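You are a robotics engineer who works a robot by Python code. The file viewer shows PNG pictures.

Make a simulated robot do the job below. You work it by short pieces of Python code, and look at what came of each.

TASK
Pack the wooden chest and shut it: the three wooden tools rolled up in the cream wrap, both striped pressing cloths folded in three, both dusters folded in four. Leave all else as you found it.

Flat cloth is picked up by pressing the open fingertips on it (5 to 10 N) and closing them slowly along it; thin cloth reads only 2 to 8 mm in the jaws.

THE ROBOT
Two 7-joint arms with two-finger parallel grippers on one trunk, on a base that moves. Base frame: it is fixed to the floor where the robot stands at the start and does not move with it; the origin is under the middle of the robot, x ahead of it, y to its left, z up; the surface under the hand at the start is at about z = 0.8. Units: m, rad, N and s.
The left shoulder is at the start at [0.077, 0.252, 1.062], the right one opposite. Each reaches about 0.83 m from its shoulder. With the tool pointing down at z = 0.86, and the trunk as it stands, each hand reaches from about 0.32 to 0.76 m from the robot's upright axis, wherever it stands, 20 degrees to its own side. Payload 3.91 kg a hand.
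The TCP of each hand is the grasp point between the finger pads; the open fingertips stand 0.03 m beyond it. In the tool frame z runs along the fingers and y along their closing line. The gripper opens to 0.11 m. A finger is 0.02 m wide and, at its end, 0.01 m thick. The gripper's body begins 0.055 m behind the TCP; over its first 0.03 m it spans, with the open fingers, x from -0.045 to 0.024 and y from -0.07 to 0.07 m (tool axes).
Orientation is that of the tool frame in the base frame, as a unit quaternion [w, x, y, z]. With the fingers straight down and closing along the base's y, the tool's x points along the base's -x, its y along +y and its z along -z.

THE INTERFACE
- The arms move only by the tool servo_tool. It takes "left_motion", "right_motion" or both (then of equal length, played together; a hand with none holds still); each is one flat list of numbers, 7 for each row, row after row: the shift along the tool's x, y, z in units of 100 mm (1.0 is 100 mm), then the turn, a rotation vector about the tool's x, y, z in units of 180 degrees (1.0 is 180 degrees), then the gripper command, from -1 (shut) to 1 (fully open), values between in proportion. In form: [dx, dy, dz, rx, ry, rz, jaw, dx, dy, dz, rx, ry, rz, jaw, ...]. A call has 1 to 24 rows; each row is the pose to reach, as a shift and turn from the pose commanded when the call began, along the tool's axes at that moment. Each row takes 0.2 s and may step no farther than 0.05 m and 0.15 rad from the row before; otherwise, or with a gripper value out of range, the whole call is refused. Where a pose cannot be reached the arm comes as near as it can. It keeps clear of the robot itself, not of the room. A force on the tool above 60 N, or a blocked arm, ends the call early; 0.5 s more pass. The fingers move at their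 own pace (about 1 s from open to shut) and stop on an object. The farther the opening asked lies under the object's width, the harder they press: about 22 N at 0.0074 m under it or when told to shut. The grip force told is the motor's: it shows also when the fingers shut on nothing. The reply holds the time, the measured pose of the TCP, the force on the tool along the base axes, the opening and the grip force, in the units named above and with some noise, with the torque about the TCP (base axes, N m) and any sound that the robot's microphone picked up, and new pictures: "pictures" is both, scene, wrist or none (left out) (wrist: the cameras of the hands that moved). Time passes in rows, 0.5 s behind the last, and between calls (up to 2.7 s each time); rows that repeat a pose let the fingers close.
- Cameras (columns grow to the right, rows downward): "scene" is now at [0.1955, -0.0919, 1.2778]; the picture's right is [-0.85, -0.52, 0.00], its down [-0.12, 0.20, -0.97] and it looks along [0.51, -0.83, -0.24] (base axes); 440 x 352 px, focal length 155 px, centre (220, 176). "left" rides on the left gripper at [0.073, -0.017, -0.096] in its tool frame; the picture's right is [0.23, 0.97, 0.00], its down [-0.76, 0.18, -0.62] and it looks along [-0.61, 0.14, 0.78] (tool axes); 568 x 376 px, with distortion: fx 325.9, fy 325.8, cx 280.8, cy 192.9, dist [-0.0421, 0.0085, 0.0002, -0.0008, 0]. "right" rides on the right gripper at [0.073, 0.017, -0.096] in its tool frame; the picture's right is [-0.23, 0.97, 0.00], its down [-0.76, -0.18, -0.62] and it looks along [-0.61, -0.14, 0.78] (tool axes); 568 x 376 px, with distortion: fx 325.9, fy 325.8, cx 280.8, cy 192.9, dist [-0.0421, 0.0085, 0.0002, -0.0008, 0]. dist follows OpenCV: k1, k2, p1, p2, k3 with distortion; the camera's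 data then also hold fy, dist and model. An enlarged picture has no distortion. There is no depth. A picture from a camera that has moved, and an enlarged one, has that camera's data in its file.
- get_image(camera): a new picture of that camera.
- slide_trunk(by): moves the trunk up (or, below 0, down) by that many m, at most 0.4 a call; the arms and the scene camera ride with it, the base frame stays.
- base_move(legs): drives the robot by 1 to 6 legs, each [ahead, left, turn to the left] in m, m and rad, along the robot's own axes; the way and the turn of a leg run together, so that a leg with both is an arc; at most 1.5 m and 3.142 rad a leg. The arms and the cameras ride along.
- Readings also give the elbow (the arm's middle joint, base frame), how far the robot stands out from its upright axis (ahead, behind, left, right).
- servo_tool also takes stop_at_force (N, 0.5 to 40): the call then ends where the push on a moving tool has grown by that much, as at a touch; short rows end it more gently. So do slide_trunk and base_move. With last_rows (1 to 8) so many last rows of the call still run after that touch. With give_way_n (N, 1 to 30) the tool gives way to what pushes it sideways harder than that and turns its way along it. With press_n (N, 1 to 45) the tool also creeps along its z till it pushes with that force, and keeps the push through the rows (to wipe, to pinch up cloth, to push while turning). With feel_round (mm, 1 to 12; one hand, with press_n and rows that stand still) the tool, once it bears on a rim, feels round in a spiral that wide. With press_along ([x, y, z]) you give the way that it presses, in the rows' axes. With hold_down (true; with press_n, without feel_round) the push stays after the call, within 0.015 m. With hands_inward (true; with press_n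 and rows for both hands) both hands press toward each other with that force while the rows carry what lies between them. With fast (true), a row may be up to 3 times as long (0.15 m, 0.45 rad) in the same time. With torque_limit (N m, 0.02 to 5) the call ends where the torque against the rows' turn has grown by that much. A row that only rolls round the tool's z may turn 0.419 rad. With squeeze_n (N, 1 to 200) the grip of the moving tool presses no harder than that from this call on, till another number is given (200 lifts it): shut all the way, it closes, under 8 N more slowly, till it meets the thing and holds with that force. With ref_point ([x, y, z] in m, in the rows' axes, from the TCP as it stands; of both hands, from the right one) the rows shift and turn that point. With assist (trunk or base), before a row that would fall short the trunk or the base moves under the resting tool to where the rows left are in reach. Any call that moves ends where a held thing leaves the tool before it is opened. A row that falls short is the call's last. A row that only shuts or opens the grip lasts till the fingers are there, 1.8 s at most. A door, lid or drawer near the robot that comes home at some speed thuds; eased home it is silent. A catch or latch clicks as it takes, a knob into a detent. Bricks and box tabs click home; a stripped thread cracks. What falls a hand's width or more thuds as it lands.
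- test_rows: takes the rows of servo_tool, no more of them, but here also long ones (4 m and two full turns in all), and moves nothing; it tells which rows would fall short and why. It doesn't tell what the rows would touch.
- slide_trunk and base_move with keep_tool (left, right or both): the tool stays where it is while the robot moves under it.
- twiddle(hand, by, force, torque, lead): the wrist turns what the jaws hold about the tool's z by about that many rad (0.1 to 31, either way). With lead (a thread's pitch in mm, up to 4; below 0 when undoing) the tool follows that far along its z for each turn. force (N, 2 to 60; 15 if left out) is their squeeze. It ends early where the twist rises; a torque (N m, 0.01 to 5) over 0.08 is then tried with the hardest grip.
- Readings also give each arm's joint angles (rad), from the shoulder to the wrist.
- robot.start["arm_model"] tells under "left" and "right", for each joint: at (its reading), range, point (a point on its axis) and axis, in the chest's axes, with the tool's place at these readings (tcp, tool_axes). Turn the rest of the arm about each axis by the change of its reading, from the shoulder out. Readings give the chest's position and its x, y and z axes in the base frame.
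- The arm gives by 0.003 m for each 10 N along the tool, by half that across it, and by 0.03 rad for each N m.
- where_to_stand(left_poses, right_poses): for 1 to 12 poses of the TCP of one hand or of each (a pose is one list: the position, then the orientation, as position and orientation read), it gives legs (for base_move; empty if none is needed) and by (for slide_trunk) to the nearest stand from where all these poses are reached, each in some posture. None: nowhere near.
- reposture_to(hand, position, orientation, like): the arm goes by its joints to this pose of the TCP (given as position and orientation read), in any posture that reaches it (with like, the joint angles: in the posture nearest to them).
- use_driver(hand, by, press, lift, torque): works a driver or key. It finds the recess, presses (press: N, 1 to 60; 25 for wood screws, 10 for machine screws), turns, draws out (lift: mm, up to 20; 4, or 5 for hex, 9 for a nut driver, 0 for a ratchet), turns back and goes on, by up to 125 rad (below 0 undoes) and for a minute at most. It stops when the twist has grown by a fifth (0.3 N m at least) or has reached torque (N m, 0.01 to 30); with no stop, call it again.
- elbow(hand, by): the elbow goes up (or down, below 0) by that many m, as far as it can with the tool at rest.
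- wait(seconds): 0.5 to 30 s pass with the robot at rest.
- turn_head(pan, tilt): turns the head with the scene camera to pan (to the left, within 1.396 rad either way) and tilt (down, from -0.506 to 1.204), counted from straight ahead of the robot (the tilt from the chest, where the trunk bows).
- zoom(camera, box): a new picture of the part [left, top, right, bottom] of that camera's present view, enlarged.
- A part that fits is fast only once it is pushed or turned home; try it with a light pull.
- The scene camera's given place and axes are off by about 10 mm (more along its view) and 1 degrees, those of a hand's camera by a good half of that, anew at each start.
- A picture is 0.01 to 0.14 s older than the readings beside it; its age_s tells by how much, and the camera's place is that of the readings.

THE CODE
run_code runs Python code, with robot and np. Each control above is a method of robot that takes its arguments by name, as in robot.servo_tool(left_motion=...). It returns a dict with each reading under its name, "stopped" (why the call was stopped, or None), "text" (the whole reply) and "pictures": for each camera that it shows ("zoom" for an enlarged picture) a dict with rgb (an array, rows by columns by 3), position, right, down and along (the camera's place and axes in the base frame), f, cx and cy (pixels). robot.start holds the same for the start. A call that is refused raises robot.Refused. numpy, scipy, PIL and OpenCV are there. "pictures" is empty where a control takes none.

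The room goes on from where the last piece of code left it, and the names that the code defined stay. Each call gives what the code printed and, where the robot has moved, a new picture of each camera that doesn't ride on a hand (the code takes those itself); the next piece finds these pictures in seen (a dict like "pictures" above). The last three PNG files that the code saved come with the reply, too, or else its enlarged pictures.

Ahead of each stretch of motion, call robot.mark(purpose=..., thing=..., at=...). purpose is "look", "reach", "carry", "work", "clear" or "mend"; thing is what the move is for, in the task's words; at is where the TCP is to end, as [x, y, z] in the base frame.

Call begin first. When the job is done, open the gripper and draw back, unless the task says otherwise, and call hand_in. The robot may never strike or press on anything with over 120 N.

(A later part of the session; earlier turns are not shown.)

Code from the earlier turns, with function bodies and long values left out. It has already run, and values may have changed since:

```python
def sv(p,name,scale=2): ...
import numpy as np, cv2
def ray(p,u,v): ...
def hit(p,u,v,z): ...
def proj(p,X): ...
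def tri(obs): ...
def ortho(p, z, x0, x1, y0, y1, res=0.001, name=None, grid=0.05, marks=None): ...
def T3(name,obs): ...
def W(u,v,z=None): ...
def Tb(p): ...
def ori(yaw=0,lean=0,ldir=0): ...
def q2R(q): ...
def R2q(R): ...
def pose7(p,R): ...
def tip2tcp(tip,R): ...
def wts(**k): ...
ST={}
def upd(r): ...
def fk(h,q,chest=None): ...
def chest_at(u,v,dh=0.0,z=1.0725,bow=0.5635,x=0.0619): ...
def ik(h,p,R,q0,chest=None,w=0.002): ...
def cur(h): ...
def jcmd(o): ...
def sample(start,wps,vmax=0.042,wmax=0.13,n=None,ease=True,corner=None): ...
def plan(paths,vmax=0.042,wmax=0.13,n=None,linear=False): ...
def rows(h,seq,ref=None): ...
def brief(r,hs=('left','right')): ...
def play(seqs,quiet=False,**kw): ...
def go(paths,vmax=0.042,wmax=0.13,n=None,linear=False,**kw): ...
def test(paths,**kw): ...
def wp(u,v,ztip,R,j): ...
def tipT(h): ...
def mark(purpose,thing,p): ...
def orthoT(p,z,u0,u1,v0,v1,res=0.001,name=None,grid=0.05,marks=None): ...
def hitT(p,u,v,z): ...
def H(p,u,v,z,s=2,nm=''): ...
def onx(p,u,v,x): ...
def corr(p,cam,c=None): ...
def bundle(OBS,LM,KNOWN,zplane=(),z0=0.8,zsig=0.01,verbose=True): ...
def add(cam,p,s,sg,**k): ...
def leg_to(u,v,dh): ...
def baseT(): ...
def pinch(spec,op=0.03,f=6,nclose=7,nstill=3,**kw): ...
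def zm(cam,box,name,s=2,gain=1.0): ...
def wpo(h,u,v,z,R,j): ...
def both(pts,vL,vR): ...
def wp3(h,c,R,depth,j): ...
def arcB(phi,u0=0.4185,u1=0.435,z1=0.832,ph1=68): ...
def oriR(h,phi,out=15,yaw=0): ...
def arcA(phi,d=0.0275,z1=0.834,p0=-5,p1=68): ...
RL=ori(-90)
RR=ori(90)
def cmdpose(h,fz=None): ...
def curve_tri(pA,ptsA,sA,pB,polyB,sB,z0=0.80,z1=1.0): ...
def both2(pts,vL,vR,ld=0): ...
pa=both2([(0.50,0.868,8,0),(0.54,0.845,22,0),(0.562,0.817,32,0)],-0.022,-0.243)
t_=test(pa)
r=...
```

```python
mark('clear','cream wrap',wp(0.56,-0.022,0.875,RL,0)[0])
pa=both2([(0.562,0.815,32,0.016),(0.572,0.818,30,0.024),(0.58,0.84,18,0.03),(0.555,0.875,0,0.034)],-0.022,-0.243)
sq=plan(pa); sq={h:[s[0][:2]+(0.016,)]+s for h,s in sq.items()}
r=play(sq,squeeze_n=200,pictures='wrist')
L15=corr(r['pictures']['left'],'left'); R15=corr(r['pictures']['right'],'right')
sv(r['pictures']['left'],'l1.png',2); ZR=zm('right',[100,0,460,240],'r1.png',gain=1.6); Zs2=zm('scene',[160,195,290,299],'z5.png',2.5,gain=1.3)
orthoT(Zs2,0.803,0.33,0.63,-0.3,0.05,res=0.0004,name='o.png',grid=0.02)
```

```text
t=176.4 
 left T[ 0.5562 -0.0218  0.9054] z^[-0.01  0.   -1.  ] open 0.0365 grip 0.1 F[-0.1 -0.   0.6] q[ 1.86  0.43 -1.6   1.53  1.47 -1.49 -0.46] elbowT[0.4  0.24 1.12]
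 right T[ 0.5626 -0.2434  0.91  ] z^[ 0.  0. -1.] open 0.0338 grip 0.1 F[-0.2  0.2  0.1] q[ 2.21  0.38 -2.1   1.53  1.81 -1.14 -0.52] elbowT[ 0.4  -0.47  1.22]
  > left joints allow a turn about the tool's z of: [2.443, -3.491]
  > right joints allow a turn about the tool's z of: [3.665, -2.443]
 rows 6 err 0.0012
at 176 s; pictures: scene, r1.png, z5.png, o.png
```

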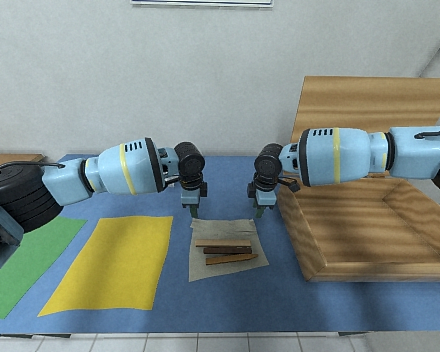

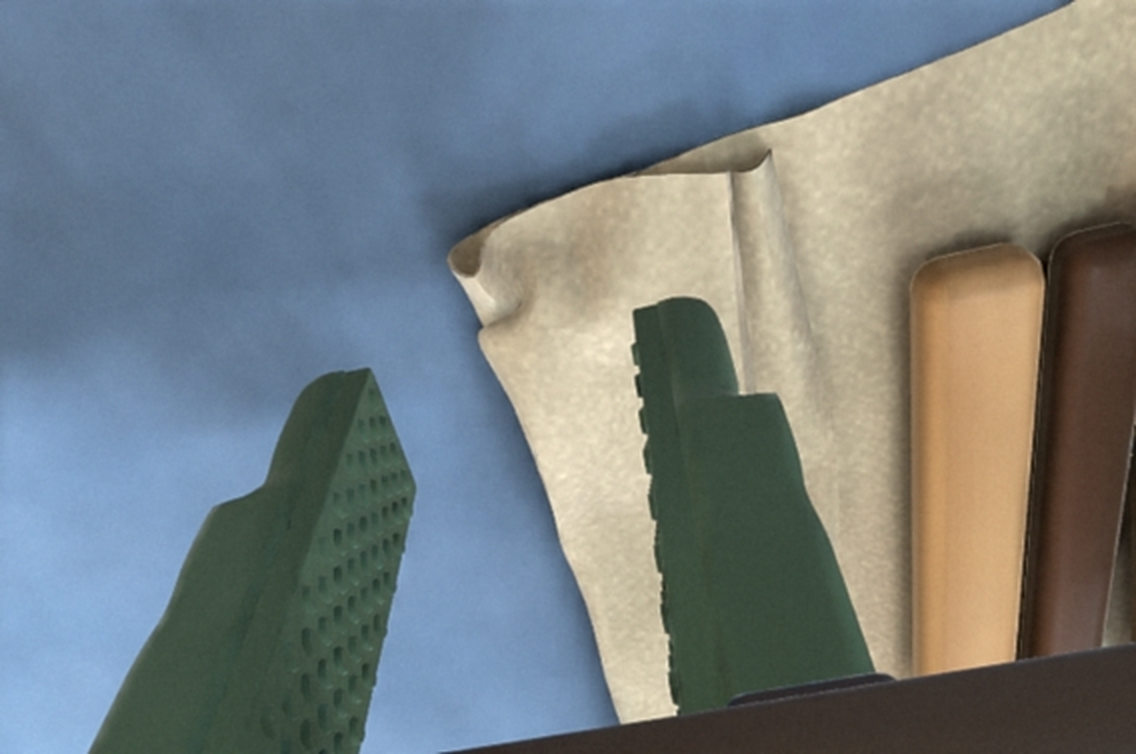

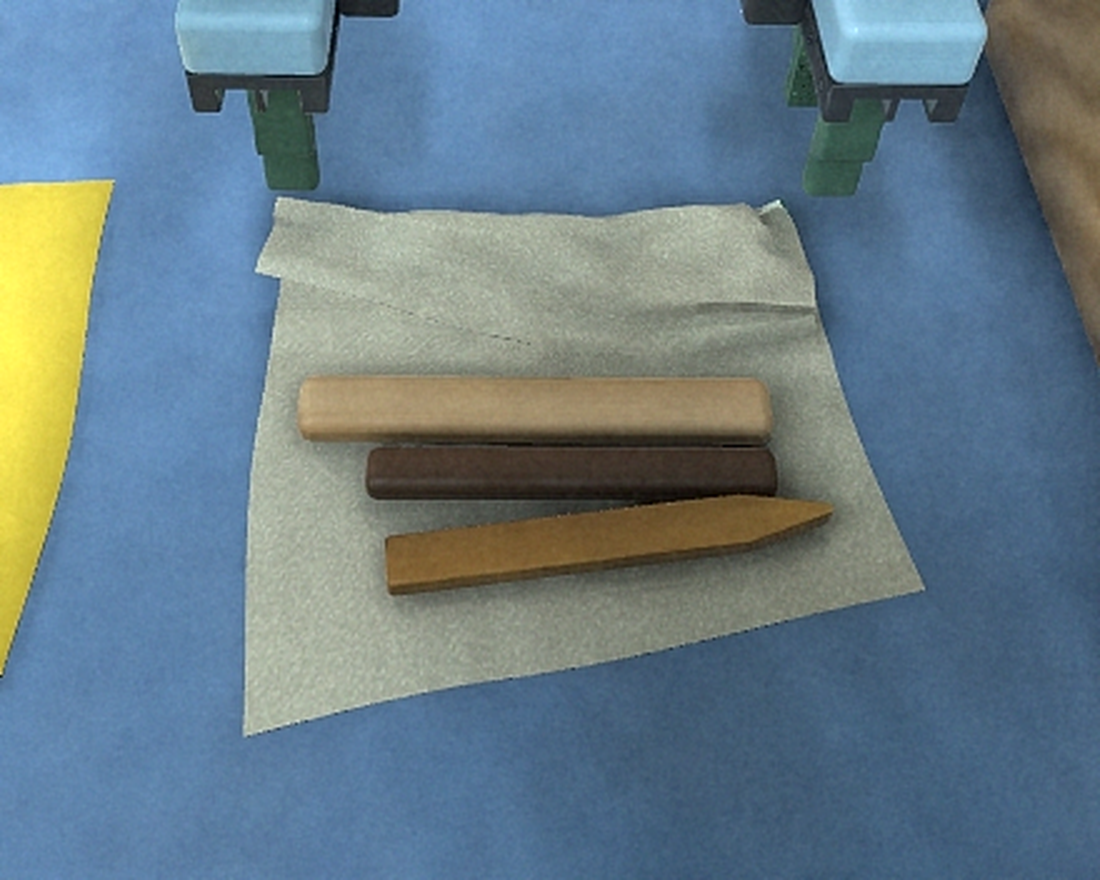

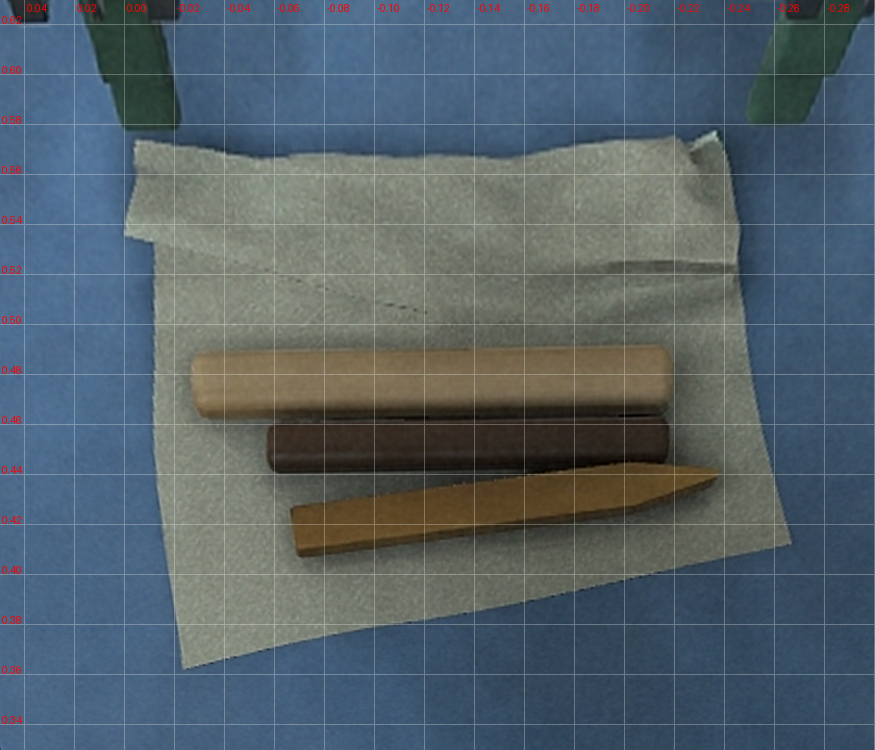

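```python
for u,v,z in [(770,152,.811),(732,172,.812),(740,390,.812),(630,178,.809),(450,258,.812),(912,290,.813)]: H(ZR,u,v,z)
for u,v,z in [(390,594,.801),(387,538,.809),(745,545,.801),(745,497,.809),(831,510,.809),(372,498,.802),(770,497,.802),(370,452,.814),(305,380,.816),(765,378,.816),(305,440,.802),(245,737,.801),(925,589,.801),(257,272,.806)]: H(Zs2,u,v,z,2.5)
```

```text
[ 0.5185 -0.2482  0.811 ]
 [ 0.5257 -0.2466  0.812 ]
 [ 0.5292 -0.2032  0.812 ]
 [ 0.5439 -0.2488  0.809 ]
 [ 0.58   -0.2429  0.812 ]
 [ 0.4944 -0.2175  0.813 ]
 [ 0.4081 -0.0694  0.801 ]
 [ 0.4245 -0.0673  0.809 ]
 [ 0.4275 -0.2022  0.801 ]
 [ 0.4418 -0.2029  0.809 ]
 [ 0.4376 -0.2351  0.809 ]
 [ 0.4415 -0.0598  0.802 ]
 [ 0.4448 -0.2139  0.802 ]
 [ 0.4538 -0.0585  0.814 ]
 [ 0.481 -0.03   0.816]
 [ 0.4855 -0.2155  0.816 ]
 [ 0.4633 -0.0311  0.802 ]
 [ 0.3627 -0.0235  0.801 ]
 [ 0.4134 -0.2672  0.801 ]
 [ 0.534  -0.0013  0.806 ]
at 176 s; pictures: none, as the robot has not moved
```

```python
mark('mend','cream wrap',wp(0.543,-0.233,0.806,RR,0)[0])
Ro=ori(-90+7.8)
r=go({'right':[wp(0.544,-0.234,0.835,RR,0.03),wp(0.543,-0.233,0.811,RR,0.03)],'left':[wp(0.48,-0.05,0.87,ori(-86),0.03),wp(0.42,-0.07,0.86,Ro,0.03)]},quiet=True)
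r=pinch({'right':((0.543,-0.233),RR,(0,0))},op=0.03,f=7,nstill=3,nclose=7)
if ST['right_opening']>0.0012:
    r=go({'right':[wp(0.55,-0.232,0.835,RR,0),wp(0.59,-0.228,0.85,RR,0),wp(0.632,-0.222,0.83,RR,0),wp(0.642,-0.22,0.822,RR,0)],'left':[wp(0.418,-0.075,0.852,Ro,0.03),wp(0.416,-0.08,0.843,Ro,0.03),wp(0.415,-0.082,0.835,Ro,0.03),wp(0.414,-0.082,0.83,Ro,0.03)]},vmax=0.03,pictures='wrist')
    L15=corr(r['pictures']['left'],'left')
    sv(r['pictures']['left'],'l1.png',2); ZR=zm('right',[100,0,460,240],'r1.png',gain=1.6); Zs2=zm('scene',[155,180,295,292],'z5.png',2.5,gain=1.3)
```

```text
t=185.0 
 right T[ 0.543  -0.2322  0.8361] z^[ 0.  0. -1.] open 0.0025 grip 3.9 F[ 0.7 -1.1  9.1] q[ 2.08  0.34 -2.13  1.53  1.69 -1.04 -0.43] elbowT[ 0.4  -0.46  1.18]
  > right joints allow a turn about the tool's z of: [3.491, -2.443]
 rows 11 err 0.0046
t=186.5 
 right T[ 0.6411 -0.2204  0.8485] z^[-0.01  0.   -1.  ] open 0.0025 grip 4.1 F[-1.   0.3 -0.3] q[ 1.98  0.14 -2.04  0.96  1.85 -1.19 -0.81] elbowT[ 0.41 -0.4   1.15]
 left T[ 0.4145 -0.0816  0.8598] z^[-0. -0. -1.] open 0.0306 grip 0.0 F[-0.  -0.4  0.1] q[ 1.77  0.38 -1.7   1.95  1.31 -1.46  0.16] elbowT[0.39 0.22 1.09]
  > left joints allow a turn about the tool's z of: [3.142, -3.142]
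  > right joints allow a turn about the tool's z of: [3.84, -2.094]
 rows 5 err 0.0036
at 186 s; pictures: scene, l1.png, r1.png, z5.png
```

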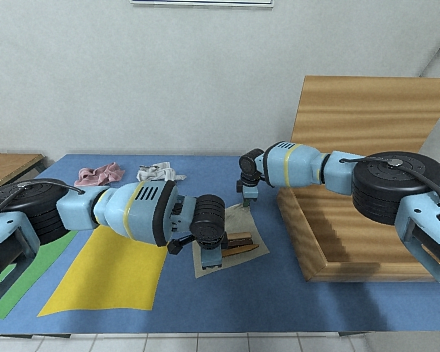

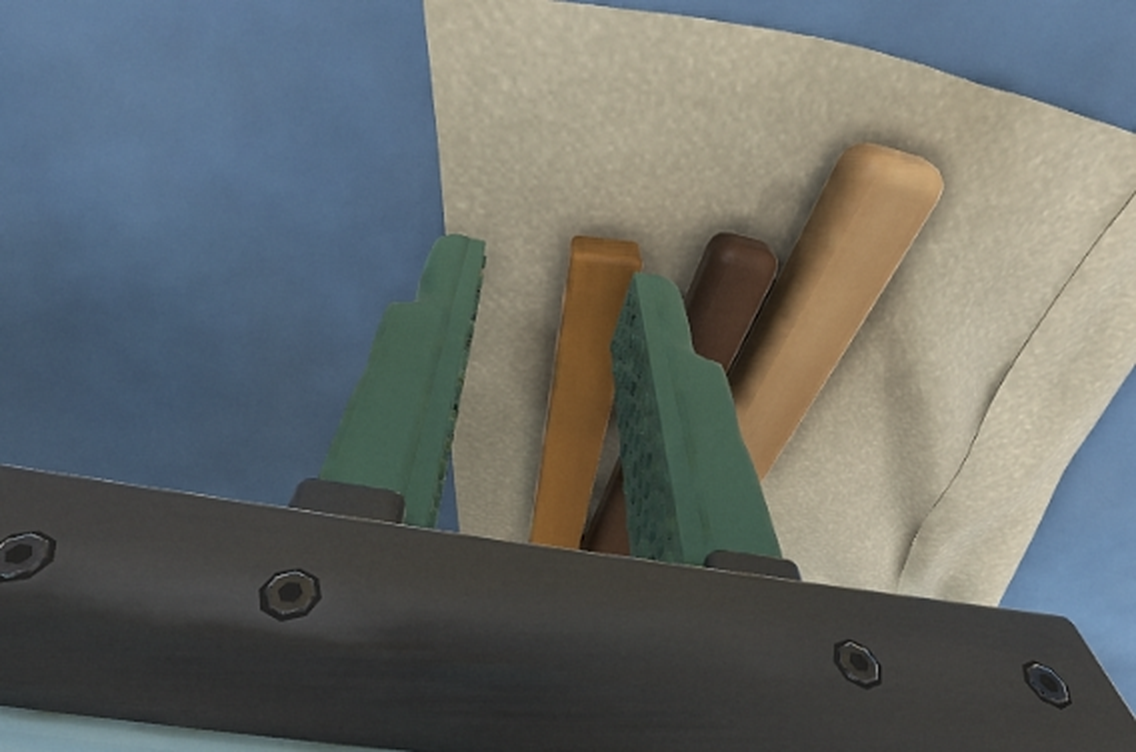

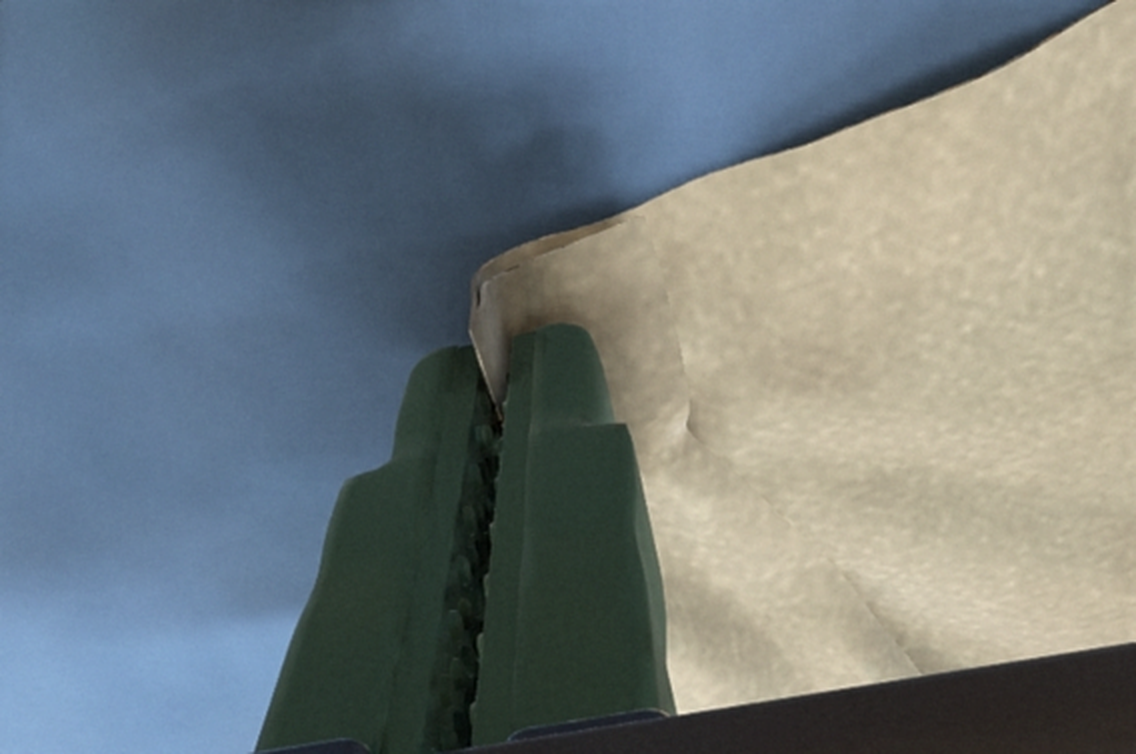

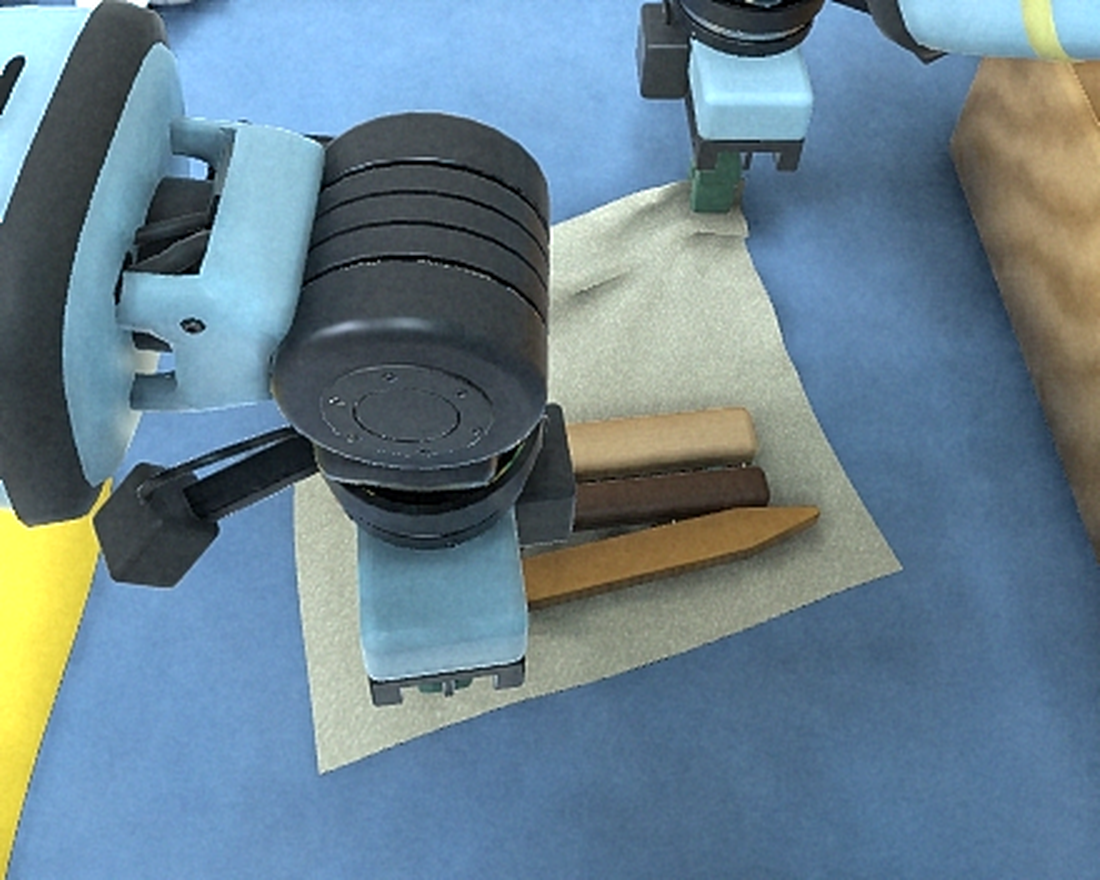

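```python
print('left cam')
for u,v,z in [(572,237,.802),(638,243,.802),(570,260,.81),(640,266,.81),(532,540,.81),(580,545,.81),(706,250,.808),(777,262,.808),(585,545,.808),(836,160,.809),(943,183,.809),(765,475,.809),(423,0,.801),(462,535,.801),(1136,190,.804),(1000,385,.804),(900,590,.804),(1000,605,.806)]: H(L15,u,v,z)
print('scene')
for u,v,z in [(320,773,.801),(902,570,.801),(820,512,.81),(735,508,.81),(745,550,.802),(530,610,.802),(768,500,.803),(752,410,.816),(570,422,.816),(748,235,.805)]: H(Zs2,u,v,z,2.5)
```

```text
left cam
 [ 0.4189 -0.0799  0.802 ]
 [ 0.4352 -0.0754  0.802 ]
 [ 0.4193 -0.0823  0.81  ]
 [ 0.4359 -0.0776  0.81  ]
 [ 0.4461 -0.1874  0.81  ]
 [ 0.4627 -0.1839  0.81  ]
 [ 0.4498 -0.0686  0.808 ]
 [ 0.4679 -0.065   0.808 ]
 [ 0.4653 -0.1856  0.808 ]
 [ 0.466  -0.0378  0.809 ]
 [ 0.4923 -0.0331  0.809 ]
 [ 0.5051 -0.131   0.809 ]
 [ 0.371  -0.0418  0.801 ]
 [ 0.4246 -0.205   0.801 ]
 [ 0.5413 -0.0174  0.804 ]
 [ 0.5544 -0.0768  0.804 ]
 [ 0.5949 -0.1722  0.804 ]
 [ 0.6381 -0.1643  0.806 ]
scene
 [ 0.3725 -0.042   0.801 ]
 [ 0.4503 -0.277   0.801 ]
 [ 0.4701 -0.2444  0.81  ]
 [ 0.4711 -0.2081  0.81  ]
 [ 0.4569 -0.2116  0.802 ]
 [ 0.4311 -0.1203  0.802 ]
 [ 0.4782 -0.2243  0.803 ]
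 [ 0.5131 -0.2202  0.816 ]
 [ 0.5057 -0.1378  0.816 ]
 [ 0.6174 -0.2339  0.805 ]
at 186 s; pictures: none, as the robot has not moved
```

```python
Ro=ori(-90+14.2); m=np.array([np.cos(np.radians(14.2)),np.sin(np.radians(14.2))])
c=np.array([0.4312,-0.0945]); c0=c-m*0.0035   # opening 0.026: far finger 1 mm off the tool
mark('mend','orange wooden tool',wp(c[0],c[1],0.8035,Ro,0)[0])
r=go({'left':[wp(c0[0],c0[1],0.824,Ro,0.026)]},n=2,quiet=True)
r=go({'left':[wp(c0[0],c0[1],0.8035,Ro,0.026)]},n=5,stop_at_force=3)
if tipT('left')[2]<0.806:
    r=play({'left':[wp(*(c0+m*0.002),0.8035,Ro,0.02),wp(c[0],c[1],0.8035,Ro,0.0),wp(c[0],c[1],0.8035,Ro,0.0)]})
    Ro2=ori(-90+7.5)
    r=go({'left':[wp(0.433,-0.093,0.825,Ro,0),wp(0.466,-0.07,0.835,Ro2,0),wp(0.4685,-0.068,0.829,Ro2,0)]},vmax=0.02,pictures='wrist')
    L15=corr(r['pictures']['left'],'left'); sv(r['pictures']['left'],'l1.png',2); Zs2=zm('scene',[155,180,295,292],'z5.png',2.5,gain=1.3)
```

```text
t=188.7 
 left T[ 0.4279 -0.0956  0.833 ] z^[ 0.01  0.   -1.  ] open 0.0255 grip 0.1 F[-0.3 -0.2  0.1] q[ 1.72  0.33 -1.71  1.85  1.26 -1.43  0.23] elbowT[0.39 0.21 1.07]
  > left joints allow a turn about the tool's z of: [3.316, -3.142]
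 rows 5 err 0.0006
t=189.4 
 left T[ 0.4315 -0.0944  0.8341] z^[-0.  0. -1.] open 0.0169 grip 21.8 F[-0.   0.1 -0.2] q[ 1.72  0.33 -1.7   1.83  1.27 -1.43  0.22] elbowT[0.39 0.21 1.08]
  > left joints allow a turn about the tool's z of: [3.142, -3.142]
 rows 3 err 0.0007
t=190.6 
 left T[ 0.4683 -0.068   0.8593] z^[ 0. -0. -1.] open 0.0169 grip 22.2 F[-0.1 -0.1  0.1] q[ 1.78  0.4  -1.68  1.79  1.34 -1.43 -0.02] elbowT[0.39 0.23 1.1 ]
  > left joints allow a turn about the tool's z of: [2.967, -3.316]
 rows 4 err 0.0004
at 191 s; pictures: scene, l1.png, z5.png
```

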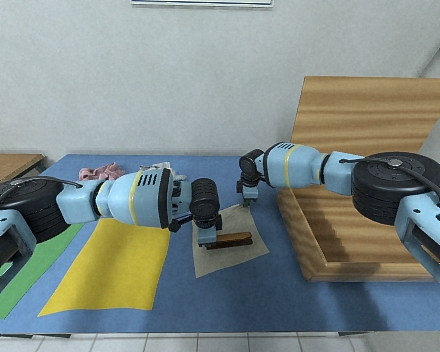

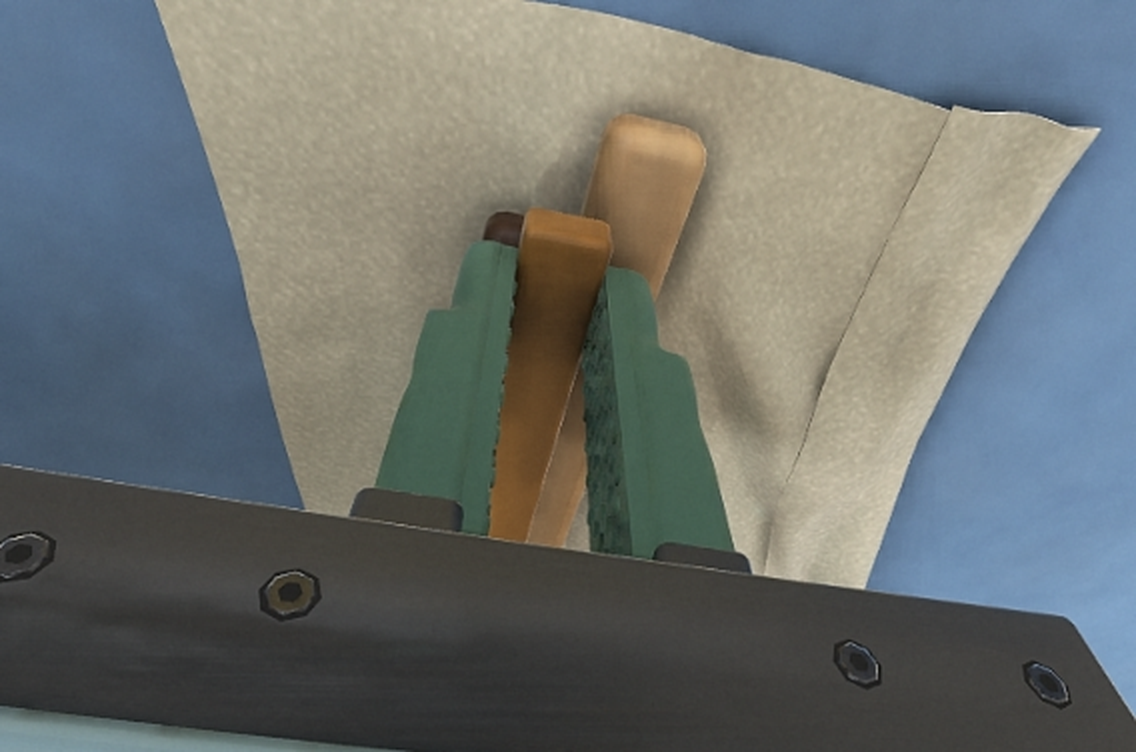

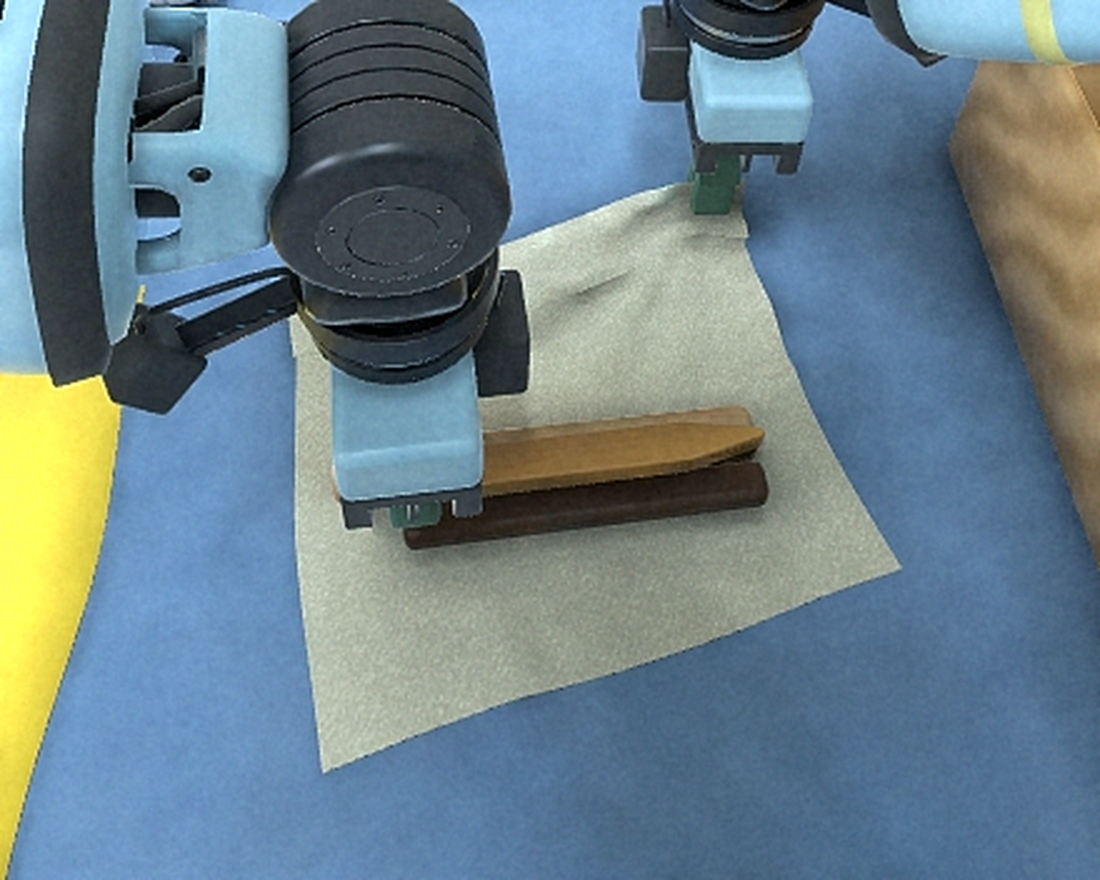

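```python
r=go({'left':[wp(0.4695,-0.068,0.812,Ro2,0)]},n=4,stop_at_force=1.5); t=tipT('left'); print(t)
Rg=oriR('left',0,10,yaw=7.5)
sq=[wp(t[0],t[1],t[2]+0.001,Ro2,0.03),wp(t[0],t[1],t[2]+0.006,Ro2,0.05),wp(0.474,-0.095,0.832,oriR('left',0,5,yaw=7.5),0.064),wp(0.481,-0.128,0.826,Rg,0.064),wp(0.482,-0.134,0.812,Rg,0.062),wp(0.482,-0.135,0.8058,Rg,0.062)]
r=play({'left':sq},pictures='wrist'); sv(r['pictures']['left'],'l1.png',2)
r=play({'left':[wp(0.482,-0.135,0.8058,Rg,j) for j in(0.052,0.044,0.03,0.03)]},squeeze_n=12)
Zs2=zm('scene',[155,180,295,292],'z5.png',2.5,gain=1.3)
```

```text
t=192.0 
 left T[ 0.469  -0.0683  0.8494] z^[ 0. -0. -1.] open 0.0169 grip 21.9 F[ 0.   0.  -0.1] q[ 1.77  0.39 -1.69  1.78  1.32 -1.42 -0.02] elbowT[0.39 0.23 1.09]
 STOPPED: stopped in row 4 (left hand): the force on the tool changed by as much as was asked; the commanded pose now lies on the row's line, as far along as the tool got
  > left joints allow a turn about the tool's z of: [2.967, -3.316]
  > stopped in row 4 (left hand): the force on the tool changed by as much as was asked; the commanded pose now lies on the row's line, as far along as the tool got
 rows 4 err 0.0074
[ 0.46907515 -0.06841773  0.81940024]
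t=193.7 
 left T[ 0.4807 -0.1291  0.8344] z^[ 0.02 -0.17 -0.99] open 0.0621 grip 0.2 F[ 0.2 -0.7 -0.3] q[ 1.69  0.3  -1.63  1.66  1.28 -1.28 -0.06] elbowT[0.39 0.2  1.07]
  > left joints allow a turn about the tool's z of: [2.967, -3.665]
 rows 6 err 0.0013
t=200.0 
 left T[ 0.4818 -0.13    0.8361] z^[ 0.02 -0.17 -0.99] open 0.0412 grip 10.5 F[ 0.2 -0.4 -0.5] q[ 1.69  0.3  -1.63  1.66  1.28 -1.28 -0.05] elbowT[0.39 0.2  1.07]
  > left joints allow a turn about the tool's z of: [2.967, -3.665]
 rows 4 err 0.0009
at 201 s; pictures: scene, l1.png, z5.png
```

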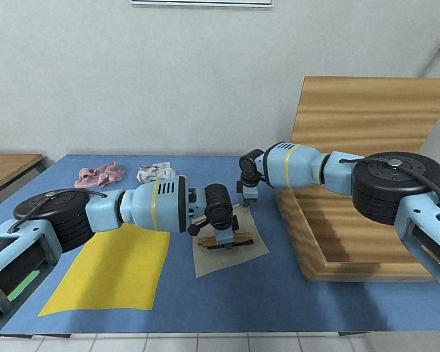

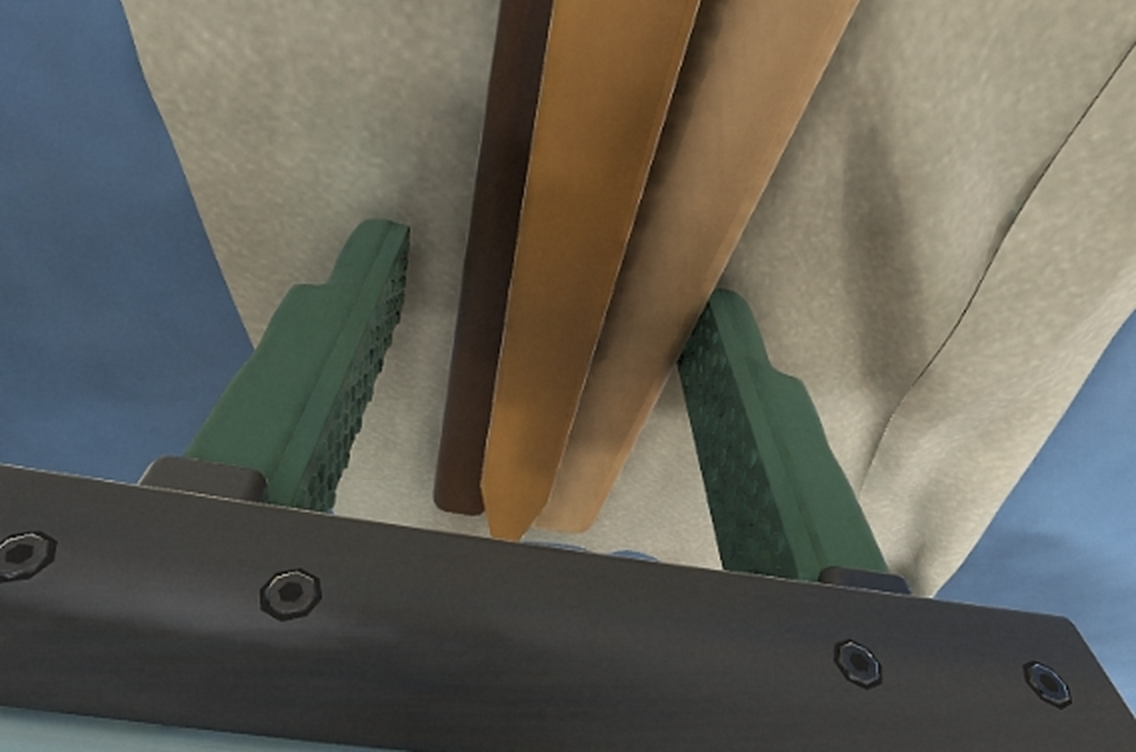

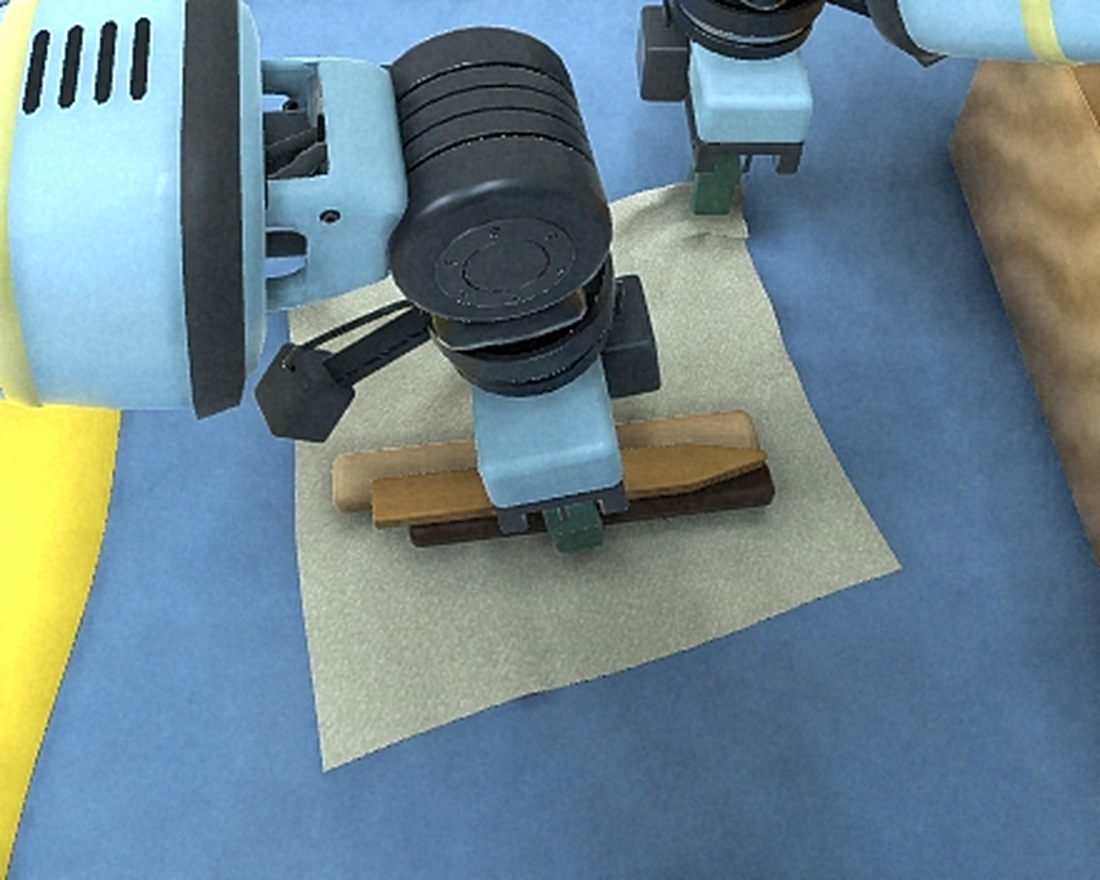

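```python
YW=18.5
Rg2=oriR('left',0,10,yaw=YW)
mark('mend','three wooden tools',wp(0.544,-0.138,0.806,Rg2,0)[0])
j=0.03
pa={'left':[wp(0.485,-0.135,0.818,Rg,j),wp(0.535,-0.138,0.82,oriR('left',0,10,yaw=17),j),wp(0.544,-0.138,0.8125,Rg2,j)],'right':[wp(0.641,-0.2204,0.8185,oriR('right',0,3,yaw=6),0),wp(0.641,-0.2204,0.8185,oriR('right',0,6,yaw=14),0),wp(0.641,-0.2204,0.8185,oriR('right',0,6,yaw=YW),0)]}
r=go(pa,vmax=0.014)
r=go({'left':[wp(0.544,-0.138,0.802,Rg2,j)]},n=3,stop_at_force=2,pictures='wrist'); t=tipT('left'); print(t)
sv(r['pictures']['left'],'l1.png',2)
RLy=oriR('left',0,0,yaw=YW)
sq=[wp(t[0],t[1],t[2]+0.001,Rg2,0.052),wp(t[0],t[1],t[2]+0.004,Rg2,0.054),wp(t[0]-0.001,t[1]+0.004,0.83,Rg2,0.054),wp(0.543,-0.11,0.85,oriR('left',0,6,yaw=16),0.046),wp(0.55,-0.07,0.858,oriR('left',0,3,yaw=14),0.036),wp(0.556,-0.035,0.85,oriR('left',0,0,yaw=14),0.028)]
r=play({'left':sq},squeeze_n=200,pictures='wrist')
L15=corr(r['pictures']['left'],'left'); sv(r['pictures']['left'],'l2.png',2); Zs2=zm('scene',[155,180,295,292],'z5.png',2.5,gain=1.3)
```

```text
t=203.4 
 left T[ 0.5418 -0.1336  0.8415] z^[ 0.06 -0.16 -0.98] open 0.0412 grip 10.3 F[ 0.4 -0.5 -1.8] q[ 1.7   0.23 -1.59  1.43  1.31 -1.28 -0.03] elbowT[0.4  0.17 1.07]
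 right T[ 0.6422 -0.2233  0.8486] z^[-0.03  0.1  -0.99] open 0.0023 grip 3.7 F[-0.2 -0.2  0. ] q[ 1.93  0.2  -1.95  0.95  1.87 -1.18 -1.2 ] elbowT[ 0.41 -0.41  1.14]
  > left joints allow a turn about the tool's z of: [2.967, -3.142]
  > right joints allow a turn about the tool's z of: [4.363, -1.745]
 rows 6 err 0.0009
t=204.9 
 left T[ 0.5425 -0.1333  0.836 ] z^[ 0.05 -0.17 -0.98] open 0.0412 grip 10.8 F[0.2 0.7 0.1] q[ 1.69  0.23 -1.59  1.42  1.31 -1.26 -0.04] elbowT[0.4  0.17 1.07]
 STOPPED: stopped in row 3 (left hand): the force on the tool changed by as much as was asked; the commanded pose now lies on the row's line, as far along as the tool got
  > left joints allow a turn about the tool's z of: [2.967, -3.142]
  > stopped in row 3 (left hand): the force on the tool changed by as much as was asked; the commanded pose now lies on the row's line, as far along as the tool got
 rows 3 err 0.0045
[ 0.54400073 -0.13840003  0.80648462]
t=207.8 
 left T[ 0.5552 -0.0353  0.8808] z^[-0.  0. -1.] open 0.0281 grip 0.1 F[0.  0.3 0.3] q[ 1.8   0.39 -1.6   1.5   1.41 -1.47 -0.21] elbowT[0.39 0.23 1.11]
  > left joints allow a turn about the tool's z of: [2.793, -3.491]
 rows 6 err 0.0012
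at 209 s; pictures: scene, l1.png, l2.png, z5.png
```

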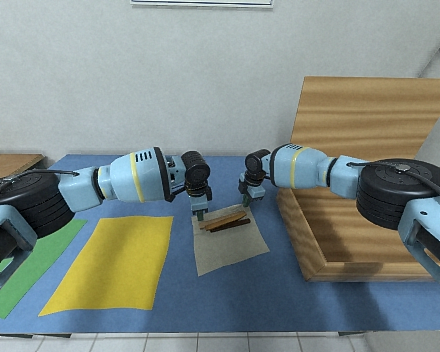

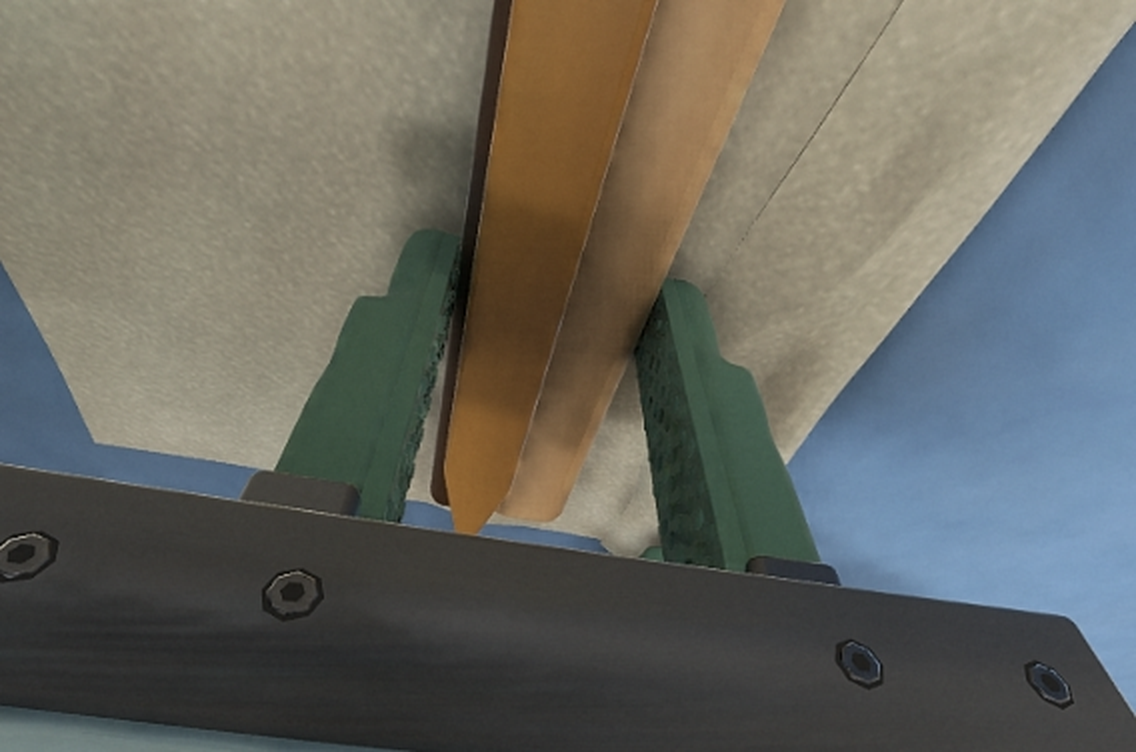

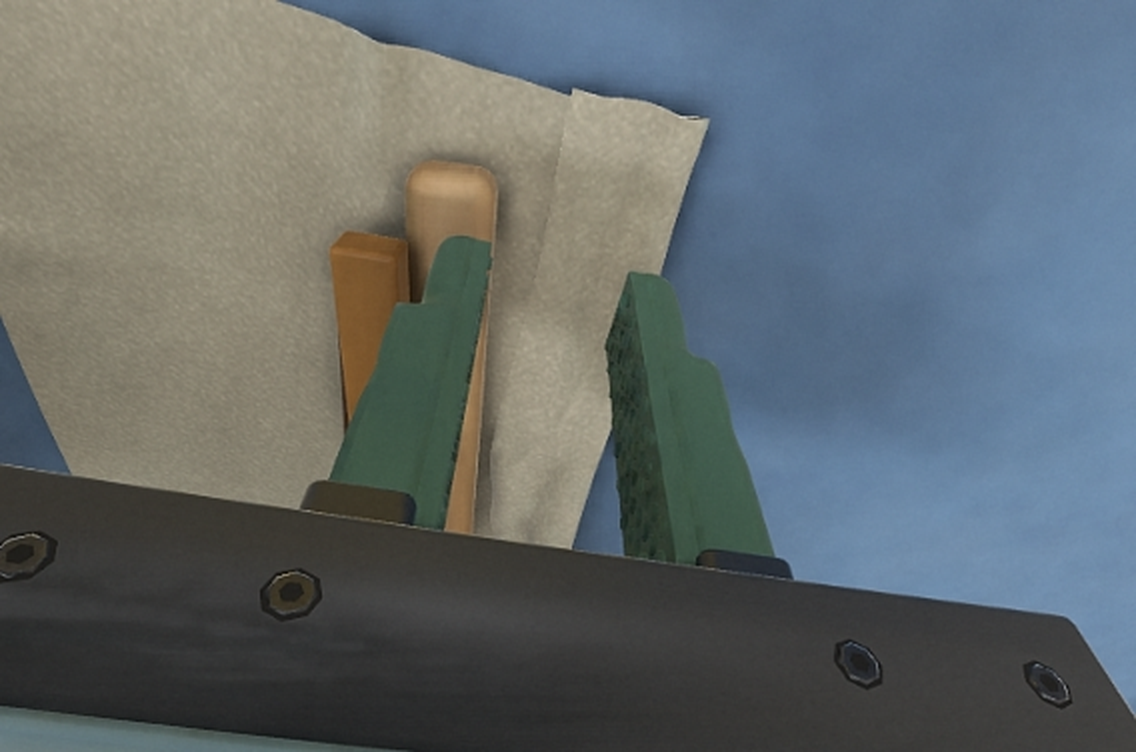

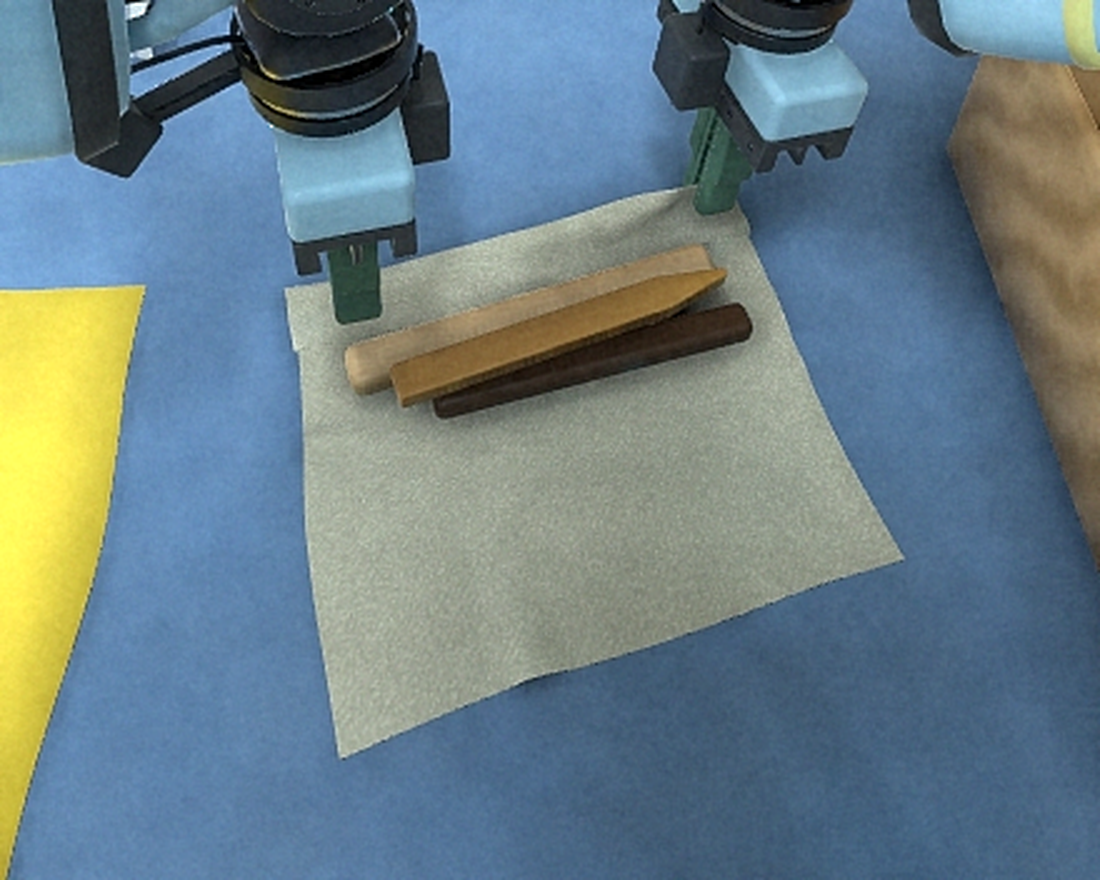

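```python
a=[H(L15,u,v,z) for u,v,z in [(572,89,.804),(710,118,.804),(662,273,.804),(537,285,.804),(497,185,.809),(407,180,.809),(450,161,.802)]]
for u,v,z in [(341,759,.801),(904,559,.801),(440,417,.802),(750,338,.802),(700,245,.816),(352,347,.816)]: H(Zs2,u,v,z,2.5)
```

```text
[ 0.5453 -0.0054  0.804 ]
 [0.5797 0.0045 0.804 ]
 [ 0.5926 -0.0388  0.804 ]
 [ 0.5615 -0.0592  0.804 ]
 [ 0.5382 -0.0345  0.809 ]
 [ 0.5167 -0.0438  0.809 ]
 [ 0.5249 -0.0368  0.802 ]
 [ 0.3768 -0.0492  0.801 ]
 [ 0.4547 -0.2796  0.801 ]
 [ 0.5145 -0.0788  0.802 ]
 [ 0.5588 -0.228   0.802 ]
 [ 0.6029 -0.2064  0.816 ]
 [ 0.5412 -0.0362  0.816 ]
at 209 s; pictures: none, as the robot has not moved
```

```python
RRy=oriR('right',0,0,yaw=YW); RLy=oriR('left',0,0,yaw=15)
mark('reach','cream wrap',wp(0.565,-0.024,0.802,RLy,0)[0])
sq={'right':[wp(0.641,-0.2204,0.813,oriR('right',0,4,yaw=YW),0.0),wp(0.642,-0.2204,0.813,oriR('right',0,3,yaw=YW),0.02),wp(0.642,-0.2204,0.816,oriR('right',0,2,yaw=YW),0.024),wp(0.638,-0.222,0.835,RRy,0.024),wp(0.625,-0.225,0.84,RRy,0.024)],
    'left':[wp(0.556+0.009*k,-0.035+0.011*k,0.85-0.02*k,RLy,0.024) for k in(.2,.4,.6,.8,1)]}
r=play(sq,pictures='wrist')
ZL=zm('left',[150,20,450,220],'l1.png'); ZR=zm('right',[130,0,430,200],'r1.png',gain=1.6)
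```

```text
t=211.4 
 right T[ 0.6247 -0.2251  0.8698] z^[ 0.  0. -1.] open 0.0241 grip 0.2 F[-0.1 -0.2  0. ] q[ 2.01  0.22 -1.99  1.12  1.78 -1.21 -1.04] elbowT[ 0.41 -0.42  1.16]
 left T[ 0.5648 -0.0239  0.8598] z^[ 0.01  0.   -1.  ] open 0.0241 grip 0.0 F[0.2 0.5 0.4] q[ 1.77  0.4  -1.61  1.46  1.38 -1.43 -0.24] elbowT[0.39 0.23 1.1 ]
  > left joints allow a turn about the tool's z of: [2.618, -3.316]
  > right joints allow a turn about the tool's z of: [4.189, -1.92]
 rows 5 err 0.0004
at 214 s; pictures: scene, l1.png, r1.png
```

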